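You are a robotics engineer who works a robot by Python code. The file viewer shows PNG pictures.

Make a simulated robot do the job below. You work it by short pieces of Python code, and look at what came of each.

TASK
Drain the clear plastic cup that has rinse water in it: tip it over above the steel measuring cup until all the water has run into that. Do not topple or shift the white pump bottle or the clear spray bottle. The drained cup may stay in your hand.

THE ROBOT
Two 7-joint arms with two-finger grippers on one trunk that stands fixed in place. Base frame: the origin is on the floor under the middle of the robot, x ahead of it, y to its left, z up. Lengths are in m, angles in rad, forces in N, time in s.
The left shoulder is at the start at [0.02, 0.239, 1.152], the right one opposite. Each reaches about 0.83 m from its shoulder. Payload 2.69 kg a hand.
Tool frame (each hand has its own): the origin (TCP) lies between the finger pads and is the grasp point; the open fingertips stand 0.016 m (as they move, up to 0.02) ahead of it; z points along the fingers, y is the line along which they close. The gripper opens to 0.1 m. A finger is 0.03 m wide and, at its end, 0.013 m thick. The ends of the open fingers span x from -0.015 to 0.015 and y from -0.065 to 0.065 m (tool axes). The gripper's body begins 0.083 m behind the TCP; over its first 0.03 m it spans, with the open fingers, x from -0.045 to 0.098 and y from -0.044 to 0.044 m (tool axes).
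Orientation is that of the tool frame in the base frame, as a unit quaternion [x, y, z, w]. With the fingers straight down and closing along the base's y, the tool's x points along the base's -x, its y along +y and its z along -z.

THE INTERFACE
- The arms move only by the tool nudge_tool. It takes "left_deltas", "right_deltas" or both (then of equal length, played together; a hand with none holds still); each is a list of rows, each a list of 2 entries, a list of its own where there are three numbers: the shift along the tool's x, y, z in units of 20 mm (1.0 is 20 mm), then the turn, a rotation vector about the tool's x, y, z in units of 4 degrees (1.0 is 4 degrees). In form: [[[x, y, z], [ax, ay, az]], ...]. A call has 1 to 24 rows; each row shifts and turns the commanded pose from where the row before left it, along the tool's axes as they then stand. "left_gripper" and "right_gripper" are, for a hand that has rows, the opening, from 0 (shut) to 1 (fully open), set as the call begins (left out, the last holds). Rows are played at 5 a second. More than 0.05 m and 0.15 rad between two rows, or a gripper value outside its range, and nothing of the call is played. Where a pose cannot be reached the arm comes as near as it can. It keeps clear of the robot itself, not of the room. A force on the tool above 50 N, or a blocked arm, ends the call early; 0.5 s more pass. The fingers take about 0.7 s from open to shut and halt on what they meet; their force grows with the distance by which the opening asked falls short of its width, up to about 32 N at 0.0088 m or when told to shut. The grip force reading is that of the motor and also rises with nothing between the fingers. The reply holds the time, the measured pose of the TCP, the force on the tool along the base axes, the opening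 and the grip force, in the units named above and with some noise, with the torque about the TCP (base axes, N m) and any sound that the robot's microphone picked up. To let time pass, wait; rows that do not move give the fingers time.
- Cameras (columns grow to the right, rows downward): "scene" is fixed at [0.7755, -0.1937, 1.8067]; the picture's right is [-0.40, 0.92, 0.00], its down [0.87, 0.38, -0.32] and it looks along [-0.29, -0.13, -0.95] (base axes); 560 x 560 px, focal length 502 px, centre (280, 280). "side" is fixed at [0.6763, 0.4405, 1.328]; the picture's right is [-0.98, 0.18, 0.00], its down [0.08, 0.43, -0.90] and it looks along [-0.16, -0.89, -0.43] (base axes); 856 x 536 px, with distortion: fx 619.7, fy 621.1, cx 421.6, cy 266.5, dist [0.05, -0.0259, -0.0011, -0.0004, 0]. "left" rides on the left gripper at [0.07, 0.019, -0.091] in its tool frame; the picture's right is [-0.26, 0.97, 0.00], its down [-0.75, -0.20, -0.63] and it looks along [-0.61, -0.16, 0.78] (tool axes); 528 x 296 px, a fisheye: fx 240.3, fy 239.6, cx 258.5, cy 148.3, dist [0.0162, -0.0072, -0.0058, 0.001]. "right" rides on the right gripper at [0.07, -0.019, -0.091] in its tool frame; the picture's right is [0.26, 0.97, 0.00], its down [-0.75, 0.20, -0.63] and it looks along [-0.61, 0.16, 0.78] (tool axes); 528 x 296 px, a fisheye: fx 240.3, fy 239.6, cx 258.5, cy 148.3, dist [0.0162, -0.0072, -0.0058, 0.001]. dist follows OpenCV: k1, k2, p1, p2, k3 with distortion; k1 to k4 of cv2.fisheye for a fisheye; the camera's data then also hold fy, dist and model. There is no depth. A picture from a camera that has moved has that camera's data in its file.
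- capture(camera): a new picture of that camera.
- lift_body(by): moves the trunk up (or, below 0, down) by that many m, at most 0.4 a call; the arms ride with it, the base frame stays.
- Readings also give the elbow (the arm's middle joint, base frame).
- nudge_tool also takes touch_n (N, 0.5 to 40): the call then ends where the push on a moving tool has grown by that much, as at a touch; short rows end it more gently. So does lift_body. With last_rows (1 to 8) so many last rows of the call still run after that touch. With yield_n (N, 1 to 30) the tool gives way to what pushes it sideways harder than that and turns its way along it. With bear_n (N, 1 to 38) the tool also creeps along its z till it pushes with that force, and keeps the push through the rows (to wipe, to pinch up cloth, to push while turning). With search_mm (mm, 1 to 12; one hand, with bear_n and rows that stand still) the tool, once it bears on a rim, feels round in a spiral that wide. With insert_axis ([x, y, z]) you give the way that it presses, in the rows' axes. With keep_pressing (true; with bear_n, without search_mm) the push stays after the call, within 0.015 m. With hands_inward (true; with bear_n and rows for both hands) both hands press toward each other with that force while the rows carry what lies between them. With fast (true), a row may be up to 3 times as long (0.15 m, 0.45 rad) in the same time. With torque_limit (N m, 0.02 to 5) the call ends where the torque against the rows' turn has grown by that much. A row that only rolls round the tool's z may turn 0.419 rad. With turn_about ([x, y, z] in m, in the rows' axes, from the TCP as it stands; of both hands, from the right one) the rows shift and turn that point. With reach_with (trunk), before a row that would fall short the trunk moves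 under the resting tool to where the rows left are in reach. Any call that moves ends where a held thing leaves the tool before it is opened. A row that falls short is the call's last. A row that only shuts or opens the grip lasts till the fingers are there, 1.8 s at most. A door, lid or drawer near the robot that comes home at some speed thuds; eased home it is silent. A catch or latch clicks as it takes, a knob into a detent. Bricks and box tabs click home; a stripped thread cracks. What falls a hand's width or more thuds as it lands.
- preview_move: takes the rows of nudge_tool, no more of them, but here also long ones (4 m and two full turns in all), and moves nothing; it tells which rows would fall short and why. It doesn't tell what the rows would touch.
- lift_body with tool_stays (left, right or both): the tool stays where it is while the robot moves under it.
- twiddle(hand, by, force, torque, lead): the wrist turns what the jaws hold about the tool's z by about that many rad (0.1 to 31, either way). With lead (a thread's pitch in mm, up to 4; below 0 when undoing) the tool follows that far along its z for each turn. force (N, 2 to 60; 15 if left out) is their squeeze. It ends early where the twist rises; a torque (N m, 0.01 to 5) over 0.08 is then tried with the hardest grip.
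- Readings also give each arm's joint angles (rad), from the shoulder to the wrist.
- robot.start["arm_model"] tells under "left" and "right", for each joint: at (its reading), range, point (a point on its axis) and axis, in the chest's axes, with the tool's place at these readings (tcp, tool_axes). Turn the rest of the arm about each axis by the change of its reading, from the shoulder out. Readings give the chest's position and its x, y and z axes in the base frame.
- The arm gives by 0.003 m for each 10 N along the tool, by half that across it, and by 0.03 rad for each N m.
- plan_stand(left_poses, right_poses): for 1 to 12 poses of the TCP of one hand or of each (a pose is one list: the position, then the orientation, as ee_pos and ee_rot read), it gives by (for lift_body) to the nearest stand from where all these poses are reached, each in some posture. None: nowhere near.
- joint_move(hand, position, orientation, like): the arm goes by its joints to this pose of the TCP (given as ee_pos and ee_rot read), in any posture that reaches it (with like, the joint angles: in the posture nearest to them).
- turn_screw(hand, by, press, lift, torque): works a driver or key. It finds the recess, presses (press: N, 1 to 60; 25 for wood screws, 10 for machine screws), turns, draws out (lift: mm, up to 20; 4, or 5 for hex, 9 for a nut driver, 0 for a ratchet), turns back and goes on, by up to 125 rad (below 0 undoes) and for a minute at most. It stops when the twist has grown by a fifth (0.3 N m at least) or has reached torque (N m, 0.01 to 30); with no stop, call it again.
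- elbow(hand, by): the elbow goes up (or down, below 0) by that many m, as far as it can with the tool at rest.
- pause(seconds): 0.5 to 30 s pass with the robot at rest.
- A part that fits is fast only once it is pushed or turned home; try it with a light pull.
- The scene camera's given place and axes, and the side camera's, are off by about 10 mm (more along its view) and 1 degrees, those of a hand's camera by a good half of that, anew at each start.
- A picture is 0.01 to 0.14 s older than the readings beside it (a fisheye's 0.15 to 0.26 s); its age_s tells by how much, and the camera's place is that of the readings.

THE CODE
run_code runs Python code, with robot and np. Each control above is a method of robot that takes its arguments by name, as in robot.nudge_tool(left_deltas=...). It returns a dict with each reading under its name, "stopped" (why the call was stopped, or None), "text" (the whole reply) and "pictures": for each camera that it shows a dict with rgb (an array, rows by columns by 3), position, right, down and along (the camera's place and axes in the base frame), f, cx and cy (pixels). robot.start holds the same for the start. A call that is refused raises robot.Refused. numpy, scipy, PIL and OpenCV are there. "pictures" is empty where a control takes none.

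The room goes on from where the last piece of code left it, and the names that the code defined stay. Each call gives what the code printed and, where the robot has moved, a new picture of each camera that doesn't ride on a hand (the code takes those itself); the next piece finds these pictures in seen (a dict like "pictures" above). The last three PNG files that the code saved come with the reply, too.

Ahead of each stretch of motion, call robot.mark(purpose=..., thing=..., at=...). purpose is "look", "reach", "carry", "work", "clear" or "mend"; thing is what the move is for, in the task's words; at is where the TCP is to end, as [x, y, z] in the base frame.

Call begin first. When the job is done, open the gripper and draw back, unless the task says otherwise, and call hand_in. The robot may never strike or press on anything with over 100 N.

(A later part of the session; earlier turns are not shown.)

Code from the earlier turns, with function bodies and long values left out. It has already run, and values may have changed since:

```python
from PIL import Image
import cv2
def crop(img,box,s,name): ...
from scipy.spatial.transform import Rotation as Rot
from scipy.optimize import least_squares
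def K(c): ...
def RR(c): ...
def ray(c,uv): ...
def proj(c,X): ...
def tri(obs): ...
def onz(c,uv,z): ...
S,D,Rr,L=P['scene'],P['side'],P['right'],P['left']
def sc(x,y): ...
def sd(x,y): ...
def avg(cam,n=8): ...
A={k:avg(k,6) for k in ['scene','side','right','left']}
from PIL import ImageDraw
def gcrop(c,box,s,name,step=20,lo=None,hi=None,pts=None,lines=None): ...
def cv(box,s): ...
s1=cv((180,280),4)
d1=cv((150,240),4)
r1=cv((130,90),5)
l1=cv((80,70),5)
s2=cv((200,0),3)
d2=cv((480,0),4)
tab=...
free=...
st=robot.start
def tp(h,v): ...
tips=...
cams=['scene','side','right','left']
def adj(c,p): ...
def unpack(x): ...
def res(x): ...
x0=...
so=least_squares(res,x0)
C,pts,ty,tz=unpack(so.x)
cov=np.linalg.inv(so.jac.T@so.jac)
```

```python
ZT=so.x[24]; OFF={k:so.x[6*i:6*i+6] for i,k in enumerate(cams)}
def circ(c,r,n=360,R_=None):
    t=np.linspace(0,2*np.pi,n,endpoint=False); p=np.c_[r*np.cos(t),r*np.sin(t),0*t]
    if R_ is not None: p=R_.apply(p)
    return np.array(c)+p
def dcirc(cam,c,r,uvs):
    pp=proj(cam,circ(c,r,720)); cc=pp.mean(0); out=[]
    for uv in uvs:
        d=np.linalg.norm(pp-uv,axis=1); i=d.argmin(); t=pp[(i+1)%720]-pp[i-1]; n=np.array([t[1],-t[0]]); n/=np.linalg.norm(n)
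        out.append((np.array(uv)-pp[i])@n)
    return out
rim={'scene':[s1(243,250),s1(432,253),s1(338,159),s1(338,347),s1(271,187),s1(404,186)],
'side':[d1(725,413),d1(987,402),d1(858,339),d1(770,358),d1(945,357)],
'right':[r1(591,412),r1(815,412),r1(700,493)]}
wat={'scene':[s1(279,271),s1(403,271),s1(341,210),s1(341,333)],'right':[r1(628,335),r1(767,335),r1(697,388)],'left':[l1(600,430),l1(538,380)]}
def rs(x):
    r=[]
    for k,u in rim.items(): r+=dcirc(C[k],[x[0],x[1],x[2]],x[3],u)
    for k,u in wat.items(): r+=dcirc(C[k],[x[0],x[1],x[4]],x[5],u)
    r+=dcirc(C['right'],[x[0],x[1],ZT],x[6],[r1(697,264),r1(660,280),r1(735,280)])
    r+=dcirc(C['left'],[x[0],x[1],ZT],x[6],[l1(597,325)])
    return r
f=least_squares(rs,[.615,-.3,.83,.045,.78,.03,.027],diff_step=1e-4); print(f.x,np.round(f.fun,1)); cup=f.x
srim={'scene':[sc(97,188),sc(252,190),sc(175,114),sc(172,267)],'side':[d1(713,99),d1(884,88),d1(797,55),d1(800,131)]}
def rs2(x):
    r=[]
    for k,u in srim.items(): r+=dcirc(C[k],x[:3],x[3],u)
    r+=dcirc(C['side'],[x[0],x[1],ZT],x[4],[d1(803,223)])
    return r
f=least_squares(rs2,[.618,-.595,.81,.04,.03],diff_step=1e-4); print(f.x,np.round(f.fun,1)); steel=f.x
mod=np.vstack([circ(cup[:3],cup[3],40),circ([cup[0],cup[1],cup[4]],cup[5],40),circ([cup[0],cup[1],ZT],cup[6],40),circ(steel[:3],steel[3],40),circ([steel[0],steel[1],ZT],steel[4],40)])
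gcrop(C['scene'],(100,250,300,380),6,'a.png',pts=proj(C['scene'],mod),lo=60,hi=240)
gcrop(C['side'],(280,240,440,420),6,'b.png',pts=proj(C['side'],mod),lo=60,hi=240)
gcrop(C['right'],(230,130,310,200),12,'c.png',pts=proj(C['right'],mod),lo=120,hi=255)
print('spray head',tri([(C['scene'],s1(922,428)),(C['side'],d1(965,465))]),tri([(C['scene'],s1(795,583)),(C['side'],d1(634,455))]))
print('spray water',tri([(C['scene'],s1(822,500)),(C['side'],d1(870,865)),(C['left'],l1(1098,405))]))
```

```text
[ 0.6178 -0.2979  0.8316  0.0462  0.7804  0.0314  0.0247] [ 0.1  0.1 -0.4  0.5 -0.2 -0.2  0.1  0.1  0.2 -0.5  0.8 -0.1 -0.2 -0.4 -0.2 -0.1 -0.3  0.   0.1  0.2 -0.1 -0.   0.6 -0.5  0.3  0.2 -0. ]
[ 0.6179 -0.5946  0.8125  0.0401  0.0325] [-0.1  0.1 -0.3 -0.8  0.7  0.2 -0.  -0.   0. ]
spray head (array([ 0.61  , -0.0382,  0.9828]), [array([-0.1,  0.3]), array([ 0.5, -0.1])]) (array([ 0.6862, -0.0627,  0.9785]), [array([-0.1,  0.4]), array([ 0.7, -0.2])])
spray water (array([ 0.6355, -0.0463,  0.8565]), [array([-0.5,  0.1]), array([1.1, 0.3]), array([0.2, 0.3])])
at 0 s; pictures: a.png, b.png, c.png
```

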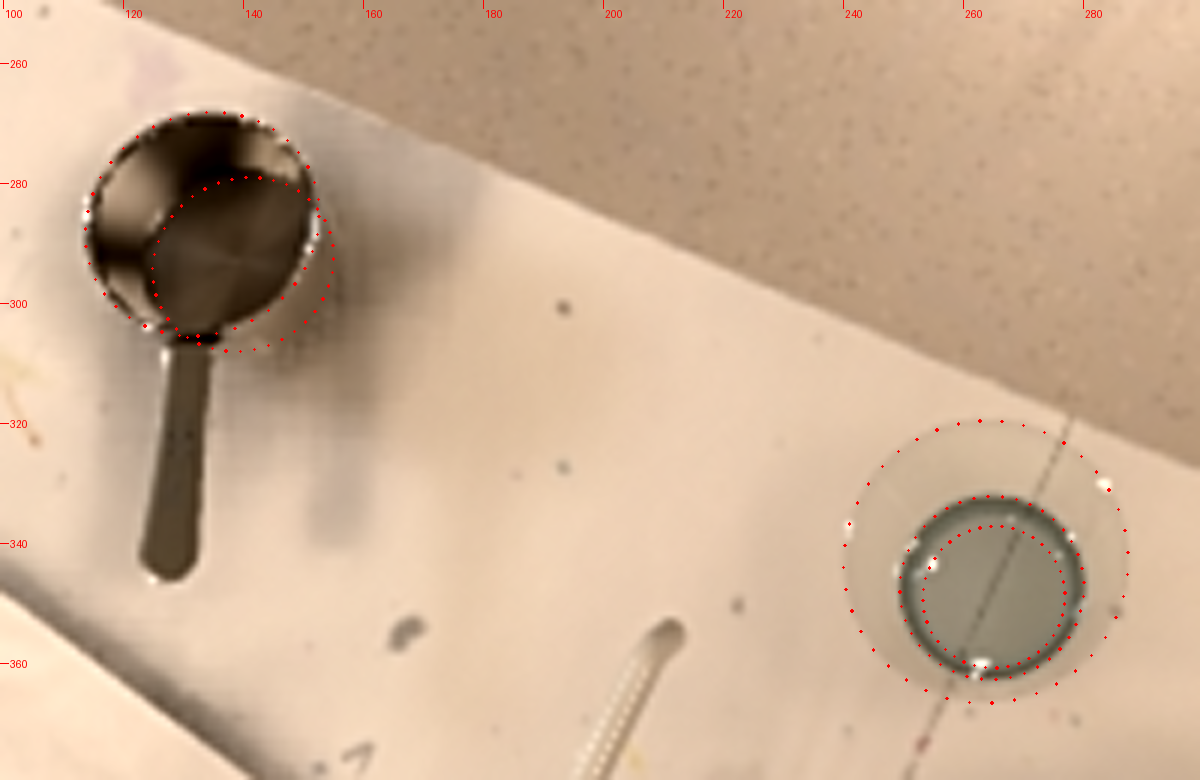

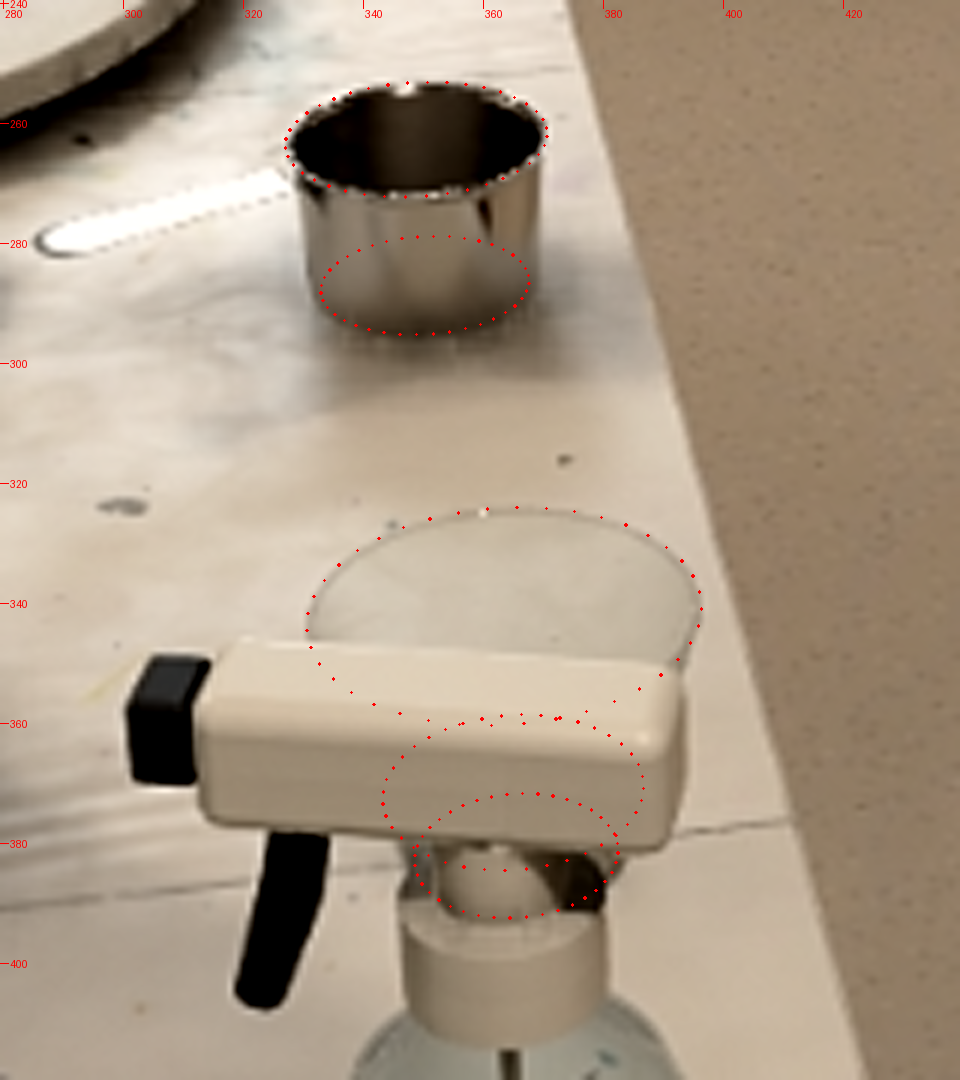

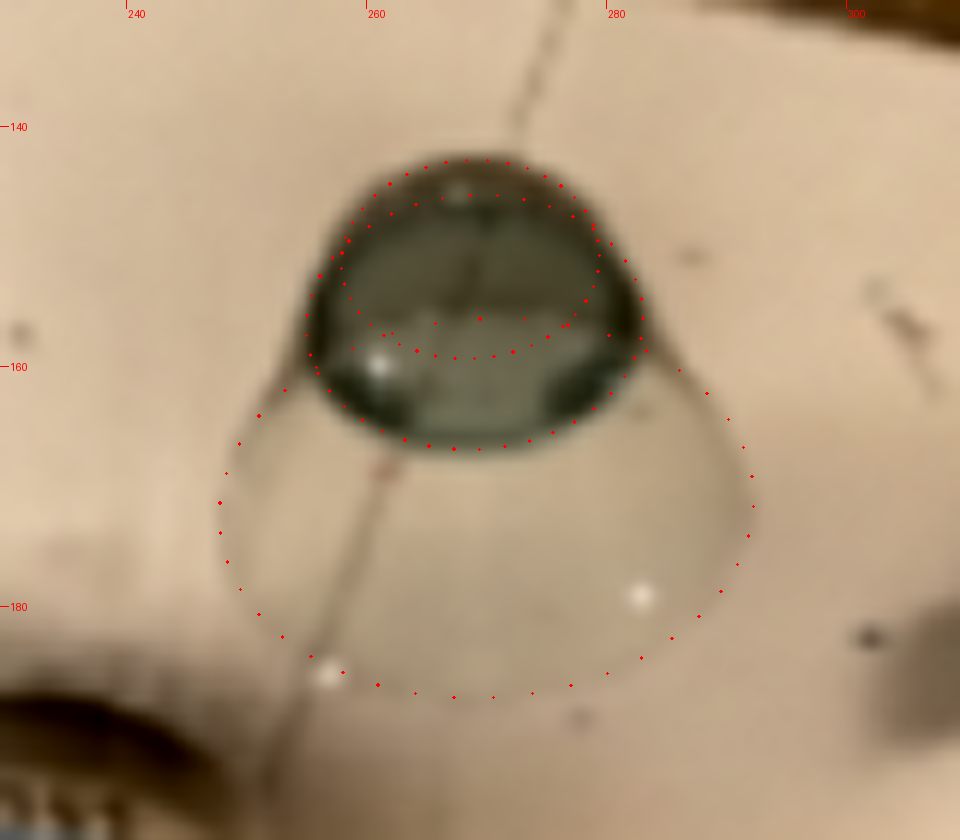

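```python
gcrop(C['right'],(60,80,400,296),4,'a.png',lo=0,hi=170)
gcrop(C['left'],(110,60,450,296),4,'b.png',lo=0,hi=130)
gcrop(C['side'],(600,40,740,195),8,'c.png',lo=0,hi=150)
def onx(c,uv,x):
    d=ray(c,uv); return c['position']+d*(x-c['position'][0])/d[0]
t=np.array(st['left_ee_pos'])
for w in [0.010,0.012]:
    print(w)
    for n,uv,sx in [('far top L',(603,448),1),('far top R',(687,447),-1),('far bot R',(658,535),-1),('near top',(808,545),1),('near bot',(807,660),1),('hinge near',(818,265),1.5),('hinge far',(657,232),1.5)]:
        print(n,onx(C['side'],d2(*uv),t[0]+sx*w)-t)
```

```text
0.01
far top L [ 0.01   -0.0451  0.0219]
far top R [-0.01   -0.0429  0.0217]
far bot R [-0.01   -0.0492 -0.0006]
near top [0.01   0.0434 0.0215]
near bot [ 0.01    0.0507 -0.0004]
hinge near [0.015  0.0362 0.075 ]
hinge far [ 0.015  -0.0271  0.0726]
0.012
far top L [ 0.012  -0.0414  0.0228]
far top R [-0.012  -0.0464  0.0209]
far bot R [-0.012  -0.0527 -0.0016]
near top [0.012  0.0464 0.0224]
near bot [0.012  0.0538 0.0007]
hinge near [0.018  0.041  0.0758]
hinge far [ 0.018  -0.0217  0.0735]
at 0 s; pictures: a.png, b.png, c.png
```

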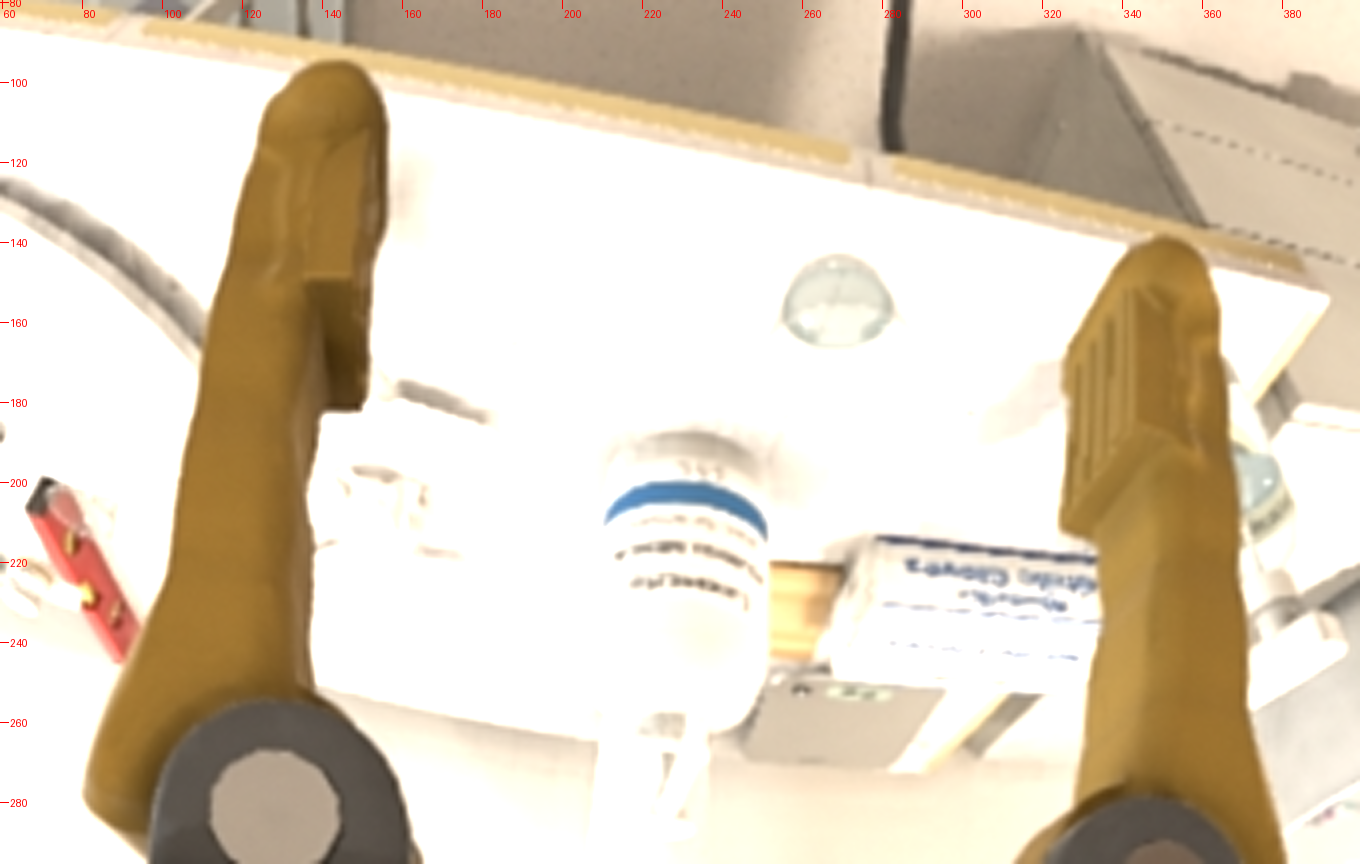

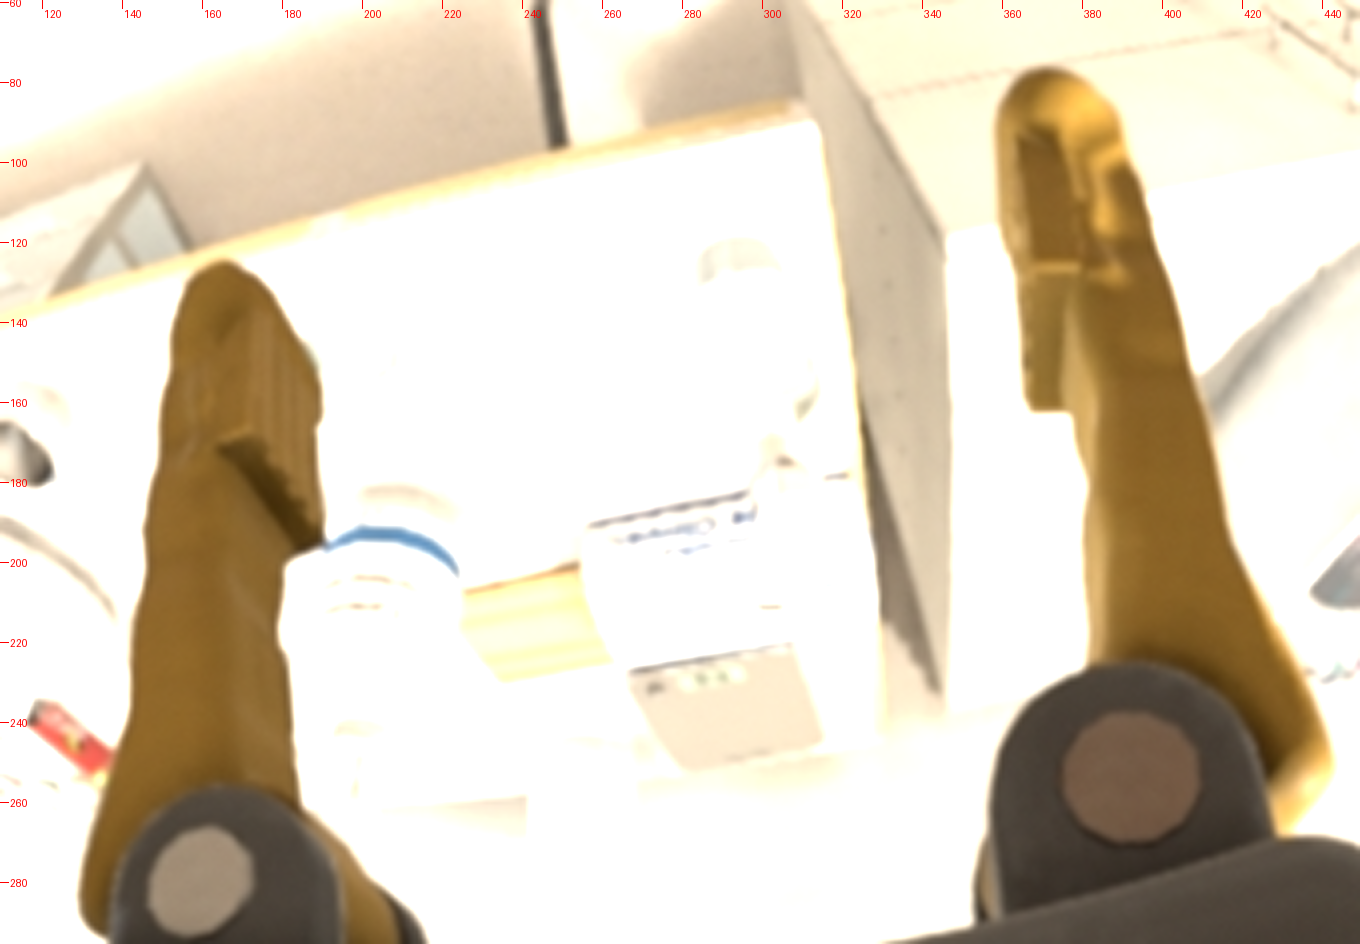

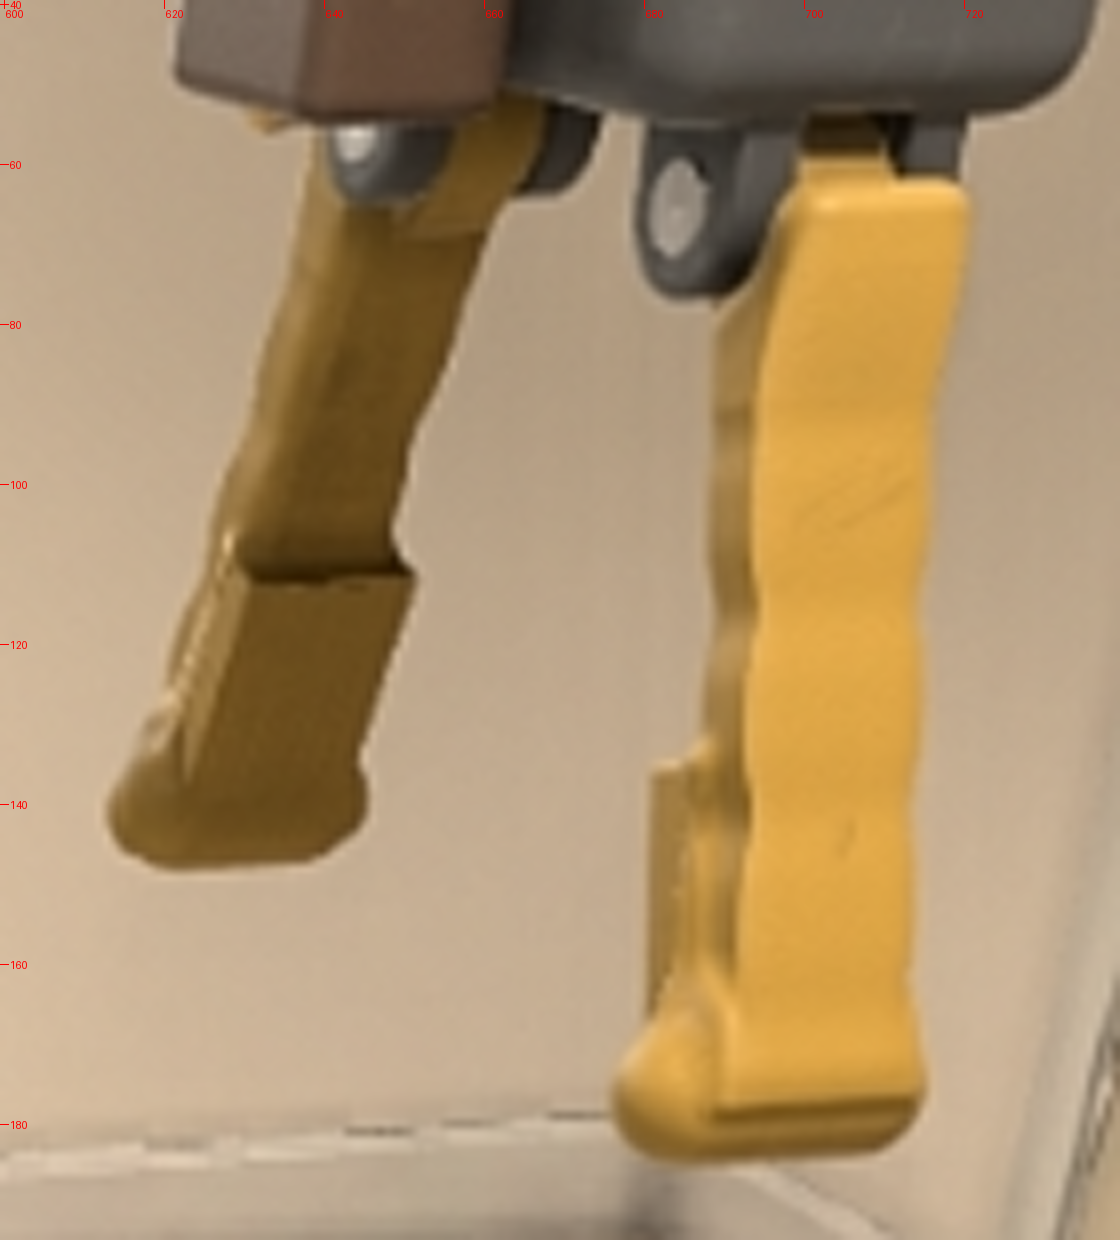

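```python
from scipy.spatial.transform import Slerp
H=cup[2]-ZT; r0,r1_=0.0255,0.0455
g=np.mgrid[-.047:.047:95j,-.047:.047:95j,0.0005:H:70j].reshape(3,-1).T
g=g[np.hypot(g[:,0],g[:,1])<r0+(r1_-r0)*g[:,2]/H]; dv=1e-3*1e-3*H/70*1e6
print('water ml',(g[:,2]<cup[4]-ZT).sum()*dv,'full',len(g)*dv)
for th in range(35,80,5):
    t=np.radians(th); hz=-g[:,0]*np.sin(t)+g[:,2]*np.cos(t); print(th,round((hz<-r1_*np.sin(t)+H*np.cos(t)).sum()*dv,1),end='; ')
def Rtool(az,ps):
    az,ps=np.radians([az,ps]); z=np.array([np.cos(ps)*np.cos(az),np.cos(ps)*np.sin(az),-np.sin(ps)]); y=np.array([-np.sin(az),np.cos(az),0])
    return Rot.from_matrix(np.c_[np.cross(y,z),y,z])
def rows_from(p0,R0,poses):
    rows=[]
    for p,R_ in poses:
        rows.append([(R0.inv().apply(np.array(p)-p0)/0.02).tolist(),(np.degrees((R0.inv()*R_).as_rotvec())/4).tolist()]); p0,R0=np.array(p),R_
    return rows
def lim(rows):
    a=np.array(rows); return np.linalg.norm(a[:,0],axis=1).max()*.02,np.radians(np.linalg.norm(a[:,1],axis=1).max()*4)
def ease(n,a=0.25):
    t=(np.arange(n)+.5)/n; v=np.minimum(1,np.minimum(t,1-t)/a); return np.minimum(np.cumsum(v)/v.sum(),1)
def bez(Ps,s):
    Ps=[np.array(p,float) for p in Ps]
    while len(Ps)>1: Ps=[a*(1-s)+b*s for a,b in zip(Ps,Ps[1:])]
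    return Ps[0]
p0=np.array(st['right_ee_pos']); R0=Rot.from_quat(st['right_ee_rot'])
Rg=Rtool(0,20); pg=np.array([cup[0]+0.001,cup[1],ZT+0.030]); pre=pg-Rg.apply([0,0,0.085])
sl=Slerp([0,1],Rot.concatenate([R0,Rg]))
app=[(bez([p0,p0+[0.03,0.04,-0.10],pre-Rg.apply([0,0,0.07]),pre],s),sl(s)) for s in ease(16)]
rows=rows_from(p0,R0,app); print(lim(rows),pre)
print(robot.preview_move(right_deltas=rows_from(p0,R0,app+[(pg,Rg)]))['text'])
# pour geometry
def fingers(w=0.076):
    o=[]
    for sg in (-1,1):
        for z in np.linspace(-.075,.019,25):
            yi=w/2+0.1*(z+.005); th=0.013 if z>0.008 else 0.019
            hw=0.015 if z>0 else 0.012
            for x in np.linspace(-hw,hw,5):
                for y in (yi,yi+th): o.append([x,sg*y,z])
    for x in np.linspace(-.045,.098,12):
        for y in np.linspace(-.044,.044,7):
            for z in (-.083,-.115): o.append([x,y,z])
    return np.array(o)
cupm=np.vstack([circ([0,0,h],r0+0.0005+(r1_-r0)*h/H,48) for h in np.linspace(0,H,15)])
def clear_steel(X):
    rr=np.hypot(X[:,0]-steel[0],X[:,1]-steel[1]); return np.hypot(np.maximum(rr-steel[3],0),np.maximum(X[:,2]-steel[2],0)).min()
for al in (0,20,35,50):
    pd=np.array([np.sin(np.radians(al)),np.cos(np.radians(al)),0]); ax=np.cross([0,0,1],pd)
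    body=np.vstack([cupm,Rg.apply(fingers())+[0.001,0,0.03]])-(pd*0.046+[0,0,H]); out=[]
    for th in (0,20,35,45,55,65,75,90,105,120):
        X=Rot.from_rotvec(ax*np.radians(th)).apply(body)+steel[:3]-pd*0.012
        hh=0
        while clear_steel(X+[0,0,hh])<0.009: hh+=0.001
        out.append(round(hh*1000))
    print(al,out)
```

```text
water ml 47.82798072979553 full 286.39438575232526
35 126.8; 40 104.8; 45 81.7; 50 60.1; 55 40.9; 60 25.0; 65 12.7; 70 3.7; 75 0.0; (np.float64(0.03320094087111805), np.float64(0.10181099204518682)) [ 0.5389 -0.2979  0.8205]
every row is in reach
0 [80, 69, 63, 58, 46, 36, 29, 21, 14, 9]
20 [80, 70, 64, 54, 44, 36, 30, 23, 14, 9]
35 [80, 69, 60, 48, 40, 34, 29, 19, 9, 9]
50 [80, 63, 47, 39, 33, 27, 17, 9, 9, 9]
at 0 s; pictures: scene, side
```

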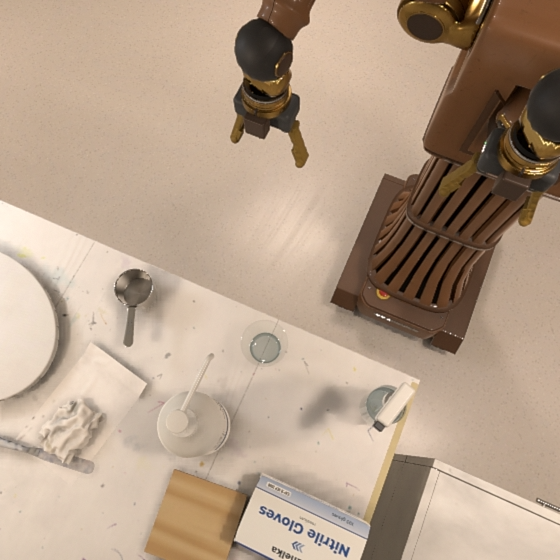

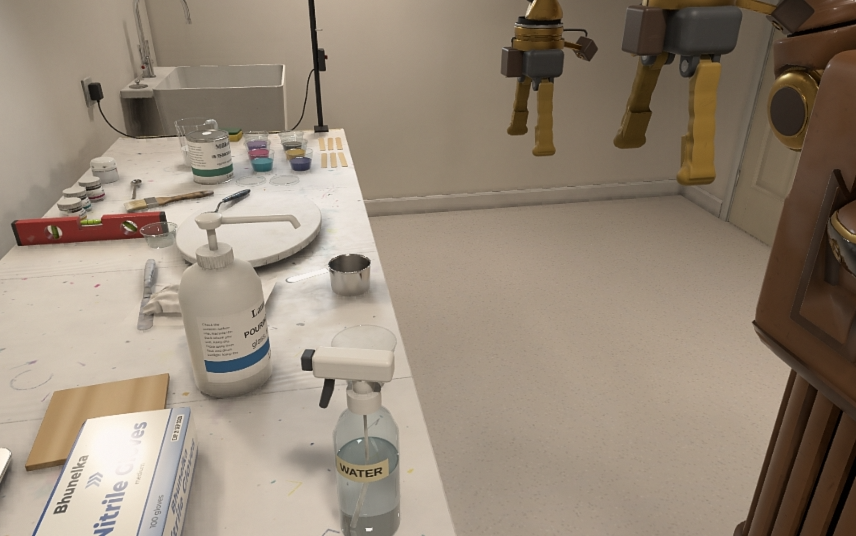

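```python
AM=st['arm_model']['right']; CH=np.array(st['chest position']); CA=np.array(st['chest axes'])
def fk(q,full=False):
    Rm=np.eye(3); t=np.zeros(3); ps=[]
    for i in range(7):
        a=np.array(AM['axis'][i]); a/=np.linalg.norm(a); p=np.array(AM['point'][i]); ps.append(Rm@p+t)
        Ri=Rot.from_rotvec(a*(q[i]-AM['at'][i])).as_matrix(); t=t+Rm@(p-Ri@p); Rm=Rm@Ri
    P_=CH+CA.T@(Rm@np.array(AM['tcp'])+t); R_=Rot.from_matrix(CA.T@Rm@np.array(AM['tool_axes']).T)
    return (P_,R_,CH+np.array(ps)@CA) if full else (P_,R_)
q0=np.array(st['right_joint angles']); a,b=fk(q0); print(a,b.as_quat())
cup_in_tool_p=Rg.inv().apply(np.array([cup[0],cup[1],ZT])-pg)
def pour_pose(th,haz,paz,lip,cp=None):
    cp=cup_in_tool_p if cp is None else cp
    Ru=Rtool(haz,20); pd=np.array([np.cos(np.radians(paz)),np.sin(np.radians(paz)),0])
    lt=cp+Ru.inv().apply(pd*0.046+[0,0,H]); R_=Rot.from_rotvec(np.cross([0,0,1],pd)*np.radians(th))*Ru
    return np.array(lip)-R_.apply(lt),R_
lo,hi=np.array(AM['range']).T
def track(q,poses,pr=True):
    pp,Rp=fk(q)
    for p,R_ in poses:
        s_=Slerp([0,1],Rot.concatenate([Rp,R_]))
        for u in (.25,.5,.75,1):
            pt,Rt=pp+(p-pp)*u,s_(u); qq=np.clip(q,lo+1e-3,hi-1e-3)
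            def r(x):
                a,b=fk(x); return np.r_[(a-pt)*1000,(b*Rt.inv()).as_rotvec()*200,(x-qq)*1.0]
            o=least_squares(r,qq,bounds=(lo,hi),max_nfev=20); q=o.x
        pp,Rp=p,R_
        if pr: print(np.round(p,3),np.round(q,2),round(np.abs(o.fun[:6]).max(),1),np.round(fk(q,True)[2][3],2))
    return q
base=[app[i] for i in (3,6,9,12,15)]+[(pg,Rg),(pg+[-0.01,-0.02,0.09],Rg)]
qg=track(q0,base)
for haz,paz in [(-10,55),(-45,-110),(-35,-105)]:
    pd=np.array([np.cos(np.radians(paz)),np.sin(np.radians(paz)),0])
    ps=[pour_pose(th,haz,paz,steel[:3]-pd*0.01+[0,0,h]) for th,h in [(0,.095),(25,.07),(45,.055),(60,.04),(75,.03),(90,.025),(105,.02),(120,.02)]]
    print(haz,paz,robot.preview_move(right_deltas=rows_from(p0,R0,base+ps))['text']); track(qg,ps)
```

```text
[ 0.3401 -0.3967  1.0962] [0.0005 1.     0.0013 0.0079]
[ 0.38  -0.375  1.037] [ 2.88  0.25 -0.31  2.11 -0.15 -0.52 -0.26] 0.0 [ 0.13 -0.33  1.44]
[ 0.421 -0.342  0.954] [ 2.63  0.31 -0.21  2.26 -0.14  0.17 -0.24] 0.0 [ 0.19 -0.34  1.4 ]
[ 0.47  -0.314  0.879] [ 2.23  0.36 -0.05  2.19 -0.15  0.77 -0.24] 0.0 [ 0.28 -0.35  1.31]
[ 0.52  -0.299  0.83 ] [ 1.88  0.36  0.08  1.95 -0.22  1.14 -0.22] 0.0 [ 0.32 -0.35  1.22]
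[ 0.539 -0.298  0.82 ] [ 1.77  0.35  0.11  1.84 -0.25  1.24 -0.21] 0.0 [ 0.32 -0.35  1.18]
[ 0.619 -0.298  0.791] [ 1.64  0.29  0.17  1.45 -0.23  1.   -0.15] 0.0 [ 0.33 -0.33  1.14]
[ 0.609 -0.318  0.881] [ 1.93  0.36  0.1   1.71 -0.25  0.97 -0.17] 0.0 [ 0.31 -0.35  1.23]
-10 55 every row is in reach
[ 0.587 -0.641  0.867] [ 1.72  0.79 -0.06  1.02 -0.94  0.71  0.52] 0.0 [ 0.25 -0.47  1.16]
[ 0.58  -0.651  0.865] [ 1.8   0.63 -0.28  1.12 -0.68  0.56  0.13] 0.0 [ 0.27 -0.44  1.18]
[ 0.578 -0.653  0.871] [ 1.78  0.42 -0.52  1.17 -0.4   0.47 -0.1 ] 0.0 [ 0.31 -0.38  1.19]
[ 0.58  -0.651  0.872] [ 1.68  0.24 -0.72  1.17 -0.18  0.38 -0.21] 0.0 [ 0.33 -0.33  1.16]
[ 0.584 -0.645  0.876] [ 1.55  0.07 -0.95  1.15 -0.01  0.26 -0.27] 0.0 [ 0.34 -0.29  1.13]
[ 0.59  -0.636  0.883] [ 1.4  -0.05 -1.2   1.11  0.08  0.09 -0.29] 0.0 [ 0.34 -0.25  1.09]
[ 0.597 -0.625  0.887] [ 1.24 -0.1  -1.43  1.03  0.09 -0.1  -0.27] 0.0 [ 0.32 -0.24  1.04]
[ 0.606 -0.613  0.892] [ 1.14 -0.1  -1.6   0.92  0.02 -0.29 -0.27] 0.0 [ 0.31 -0.23  1.02]
-45 -110 every row is in reach
[ 0.638 -0.543  0.867] [ 1.73  0.41  0.07  1.14  0.62  0.77 -0.46] 0.0 [ 0.32 -0.36  1.17]
[ 0.642 -0.531  0.865] [ 1.79  0.58  0.25  1.2   0.42  0.6  -0.19] 0.0 [ 0.29 -0.41  1.18]
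[ 0.643 -0.529  0.871] [1.79 0.77 0.45 1.22 0.22 0.44 0.  ] 0.0 [ 0.26 -0.45  1.18]
[ 0.642 -0.531  0.872] [1.69 0.92 0.7  1.2  0.05 0.3  0.15] 0.0 [ 0.23 -0.48  1.15]
[ 0.64  -0.538  0.876] [ 1.47  1.05  1.09  1.14 -0.13  0.13  0.29] 0.0 [ 0.2  -0.51  1.12]
[ 0.636 -0.548  0.883] [ 1.13  1.1   1.61  1.07 -0.15 -0.07  0.28] 0.0 [ 0.18 -0.51  1.08]
[ 0.631 -0.56   0.887] [ 0.92  1.07  1.94  0.94  0.01 -0.28  0.2 ] 0.0 [ 0.17 -0.51  1.05]
[ 0.626 -0.574  0.892] [ 0.84  1.02  2.07  0.78  0.14 -0.5   0.22] 0.0 [ 0.17 -0.5   1.04]
-35 -105 every row is in reach
[ 0.633 -0.541  0.867] [ 1.77  0.46  0.02  1.24  0.29  0.74 -0.26] 0.0 [ 0.31 -0.38  1.18]
[ 0.637 -0.529  0.865] [1.81 0.66 0.24 1.26 0.04 0.57 0.01] 0.0 [ 0.28 -0.43  1.18]
[ 0.637 -0.527  0.871] [ 1.76  0.87  0.5   1.25 -0.21  0.4   0.23] 0.0 [ 0.24 -0.47  1.17]
[ 0.636 -0.53   0.872] [ 1.58  1.01  0.86  1.2  -0.47  0.24  0.45] 0.0 [ 0.21 -0.5   1.13]
[ 0.635 -0.536  0.876] [ 1.12  1.1   1.61  1.12 -0.75  0.01  0.58] 0.0 [ 0.17 -0.51  1.08]
[ 0.632 -0.546  0.883] [ 0.78  1.05  2.2   1.02 -0.59 -0.22  0.38] 0.0 [ 0.16 -0.51  1.03]
[ 0.628 -0.559  0.887] [ 0.68  0.97  2.43  0.87 -0.42 -0.43  0.3 ] 0.0 [ 0.16 -0.49  1.01]
[ 0.625 -0.574  0.892] [ 0.7   0.9   2.53  0.68 -0.3  -0.63  0.32] 0.0 [ 0.18 -0.48  1.  ]
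at 0 s; pictures: scene, side
```

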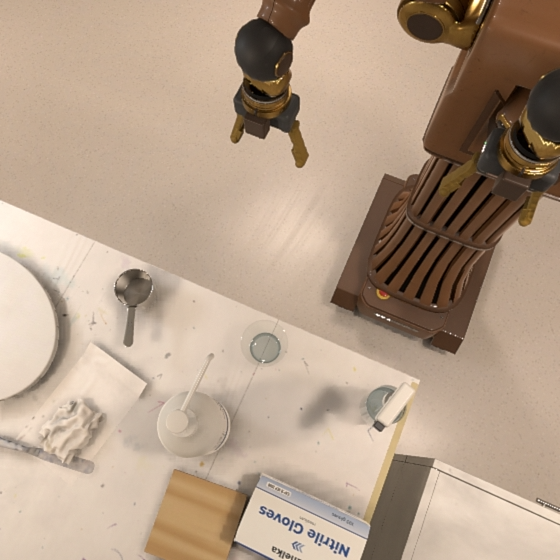

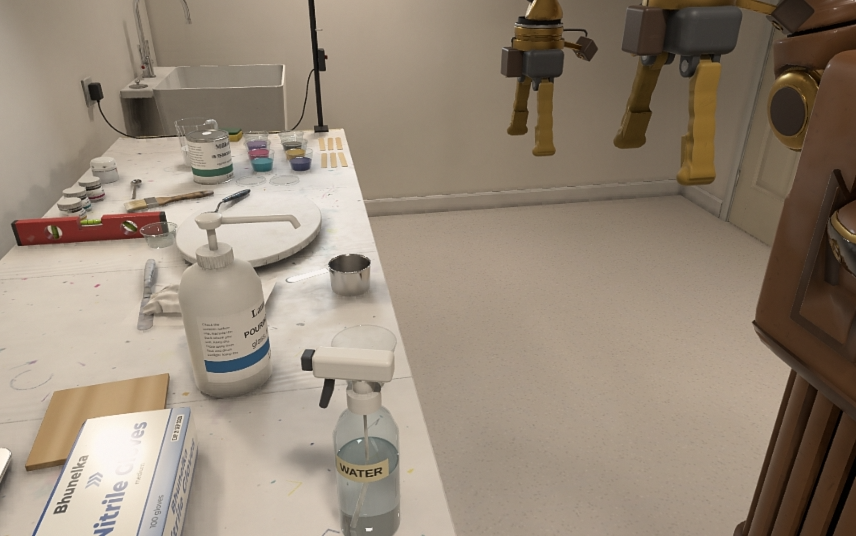

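```python
robot.mark(purpose='reach',thing='clear plastic cup with rinse water',at=pg.tolist())
r=robot.nudge_tool(right_deltas=rows,right_gripper=1.0); print(r['text'])
def pose(r): return np.array(r['right_ee_pos']),Rot.from_quat(r['right_ee_rot'])
Rs0=Rot.from_quat(st['right_ee_rot'])
def hand(r,n=4):
    c=avg('right',n); dR=pose(r)[1]*Rs0.inv(); return adj(c,np.r_[dR.apply(OFF['right'][:3]),dR.apply(OFF['right'][3:])])
def fixed(k,n=4): return adj(avg(k,n),OFF[k])
r_pre=r; h1=hand(r); sc1=fixed('scene'); sd1=fixed('side')
p1,R1=pose(r); tipsX=p1+R1.apply([[0,ty,tz],[0,-ty,tz],[0,0,0]])
gcrop(h1,(60,0,460,296),3,'a.png',pts=proj(h1,np.vstack([mod,tipsX])))
gcrop(sc1,(200,200,360,380),6,'b.png',pts=proj(sc1,np.vstack([mod,tipsX])))
gcrop(sd1,(300,240,620,440),4,'c.png',pts=proj(sd1,np.vstack([mod,tipsX])))
```

```text
time: 4.6
left_ee_pos: [0.3593, -0.0601, 1.1612]
left_ee_rot: [0.0, 1.0, 0.002, 0.0]
left_ft_force: [0.1, -0.9, 1.1]
left_torque: [0.02, 0.02, 0.0]
left_gripper_width: 0.1001
left_grasp_force: 0.0
left_joint angles: [2.779, -0.161, 0.845, 1.534, -0.192, -1.244, 0.904]
left_elbow: [0.1523, 0.1665, 1.4394]
right_ee_pos: [0.5368, -0.2972, 0.8215]
right_ee_rot: [0.002, 0.819, 0.001, 0.574]
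right_ft_force: [0.0, 0.1, -0.6]
right_torque: [-0.02, 0.02, 0.02]
right_gripper_width: 0.1001
right_grasp_force: 0.1
right_joint angles: [1.796, 0.374, 0.108, 1.922, -0.264, 1.316, -0.225]
right_elbow: [0.3223, -0.3538, 1.1931]
right joints allow a turn about the tool's z of: [4.887, -1.571]
trunk travel left (down, up): [-0.379, 0.311]
chest position: [0.019, 0.0002, 1.1516]
chest axes: [[0.9999, -0.0001, -0.0172], [0.0001, 1.0, 0.0], [0.0172, 0.0, 0.9999]]
at 5 s; pictures: scene, side, a.png, b.png, c.png
```

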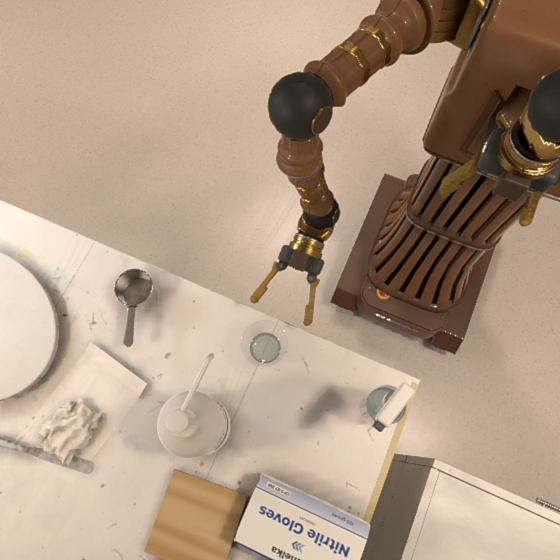

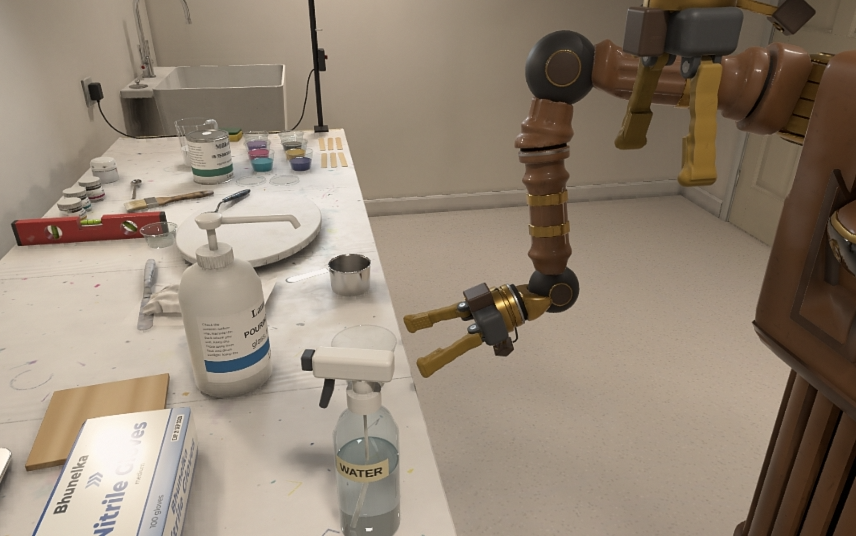

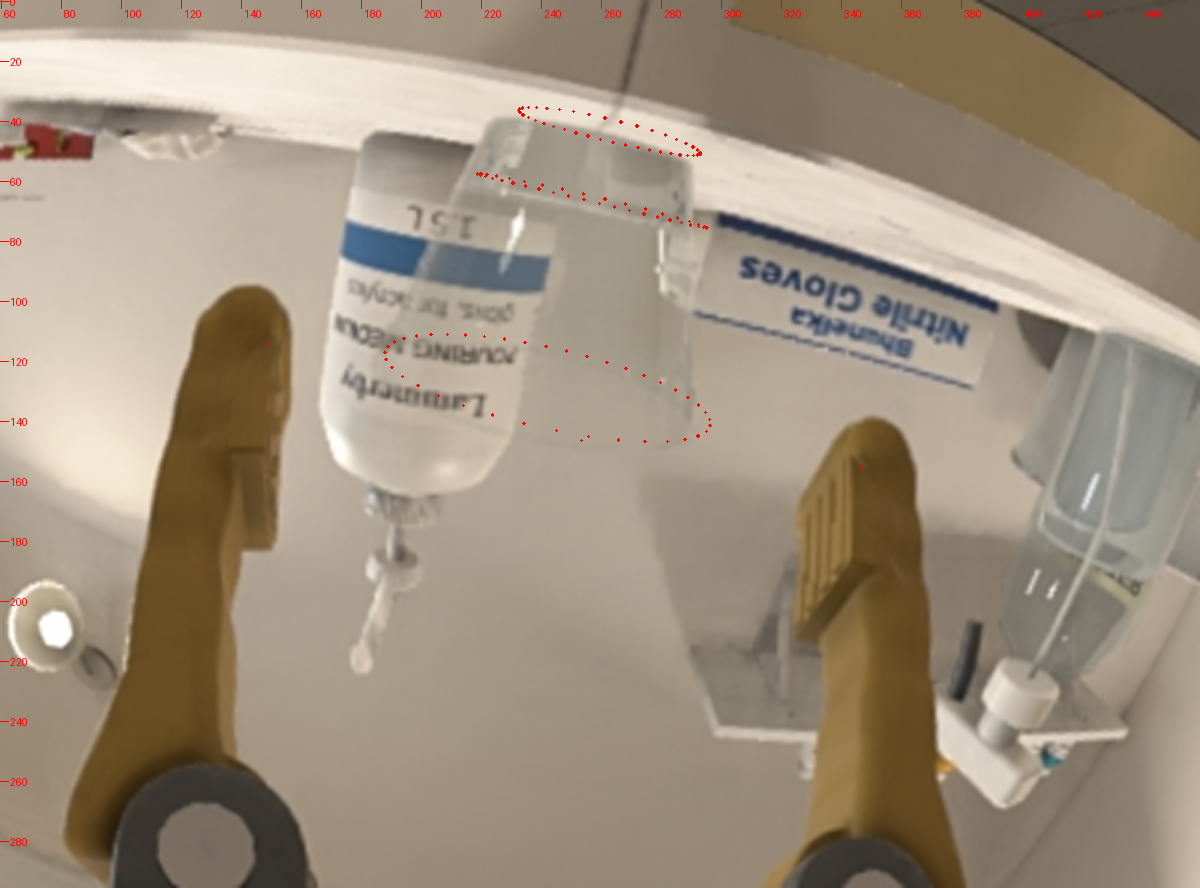

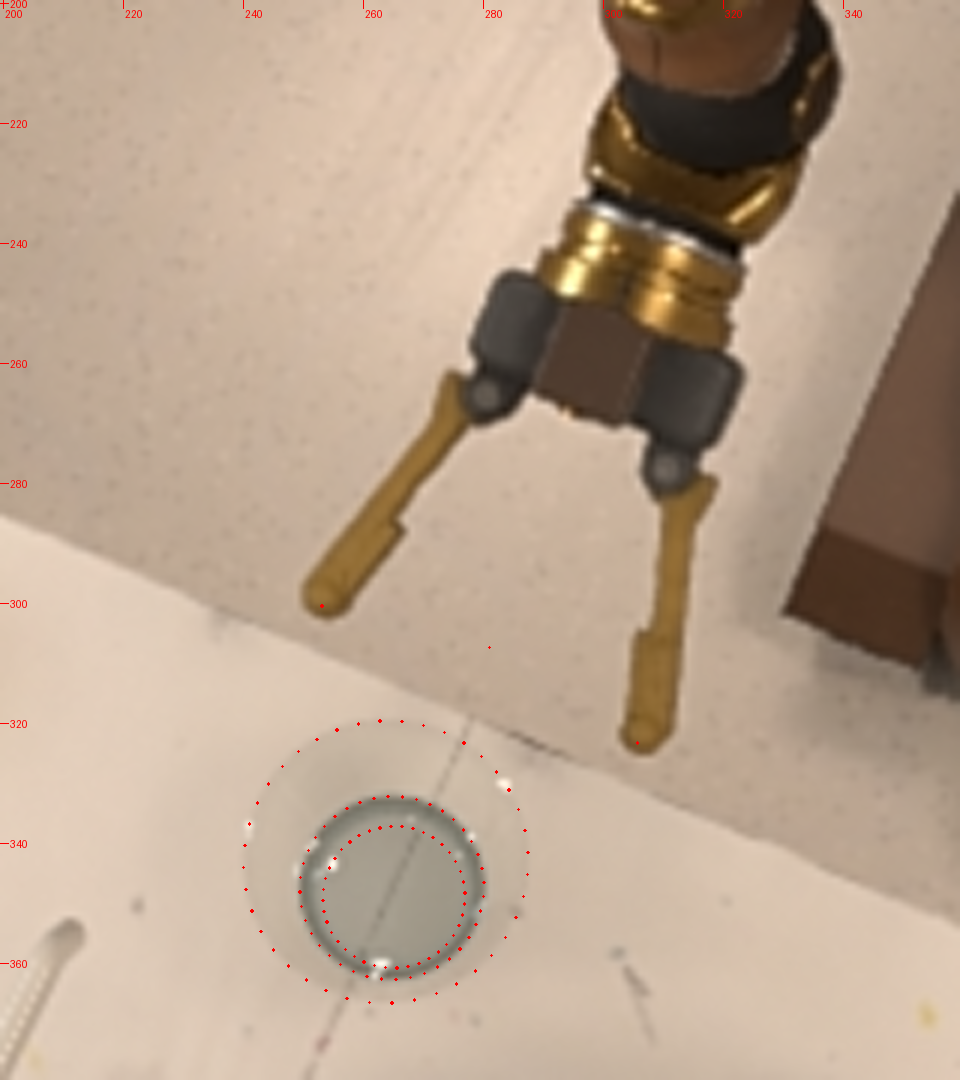

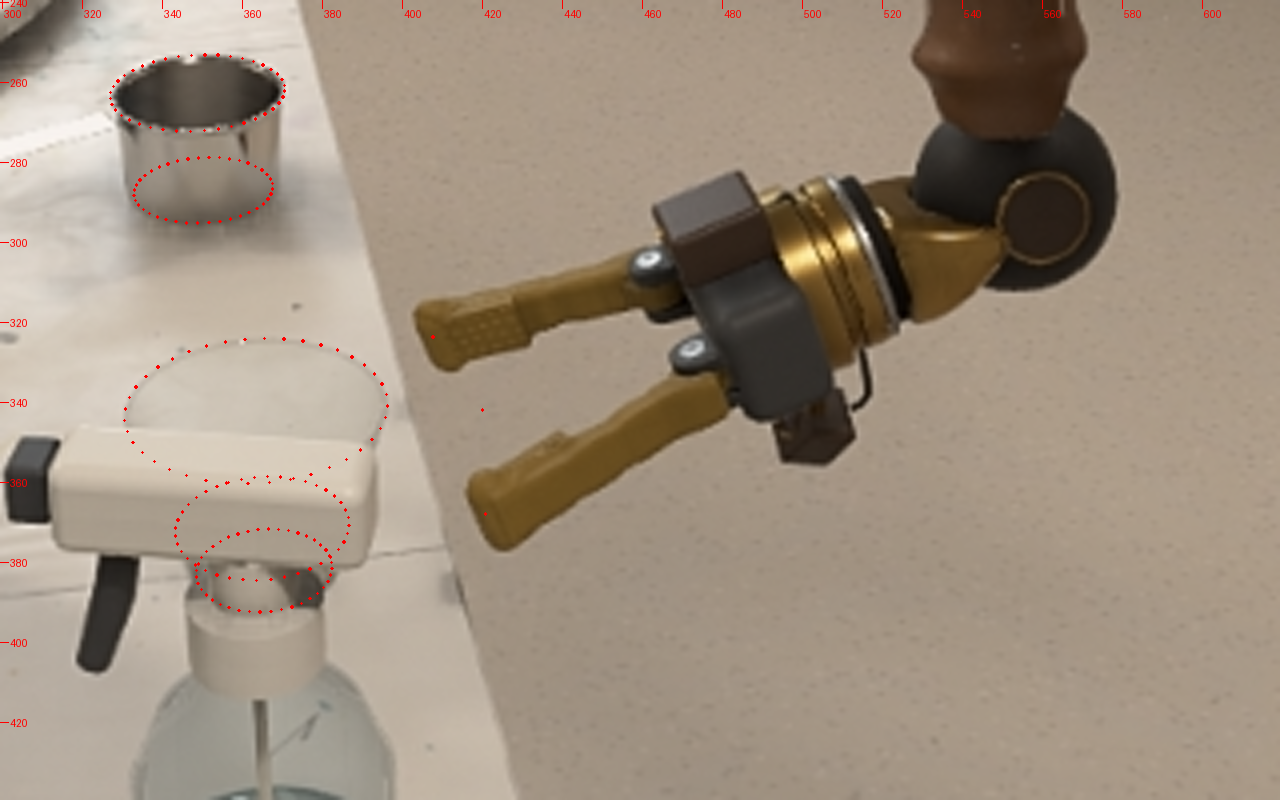

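```python
pg=np.array([0.6205,-0.2995,0.7925])
ins=[(pre+(pg-pre)*s,Rg) for s in ease(7,0.35)]
r=robot.nudge_tool(right_deltas=rows_from(pre,Rg,ins))
def show(r): print('\n'.join(l for l in r['text'].split('\n') if not l.startswith(('left','chest','trunk'))),'\nstopped:',r['stopped'])
show(r)
if r['stopped'] is None and np.linalg.norm(r['right_ft_force'])<4 and np.linalg.norm(pose(r)[0]-pg)<0.006:
    r=robot.nudge_tool(right_deltas=[[[0,0,0],[0,0,0]]],right_gripper=0.725); show(r)
r_g=r; h2=hand(r); sc2=fixed('scene'); sd2=fixed('side')
gcrop(h2,(60,0,460,296),3,'a.png')
gcrop(sc2,(220,270,330,380),9,'b.png',pts=proj(sc2,mod))
gcrop(sd2,(300,270,540,420),5,'c.png',pts=proj(sd2,mod))
```

```text
time: 6.4
right_ee_pos: [0.618, -0.2981, 0.7938]
right_ee_rot: [0.002, 0.819, 0.002, 0.574]
right_ft_force: [0.3, -0.2, 0.3]
right_torque: [-0.03, -0.02, -0.03]
right_gripper_width: 0.1001
right_grasp_force: 0.0
right_joint angles: [1.681, 0.311, 0.161, 1.552, -0.237, 1.066, -0.162]
right_elbow: [0.3286, -0.3324, 1.1594]
right joints allow a turn about the tool's z of: [5.061, -1.571] 
stopped: None
time: 7.7
right_ee_pos: [0.6183, -0.2984, 0.7943]
right_ee_rot: [0.003, 0.819, 0.004, 0.574]
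right_ft_force: [-0.6, 0.0, 1.6]
right_mean force: [0.11, 0.34, 1.09]
right_torque: [0.03, -0.06, 0.02]
right_gripper_width: 0.0755
right_grasp_force: 8.3
right_joint angles: [1.682, 0.312, 0.162, 1.55, -0.239, 1.066, -0.159]
right_elbow: [0.3286, -0.3324, 1.1594]
right joints allow a turn about the tool's z of: [5.061, -1.571] 
stopped: None
at 8 s; pictures: scene, side, a.png, b.png, c.png
```

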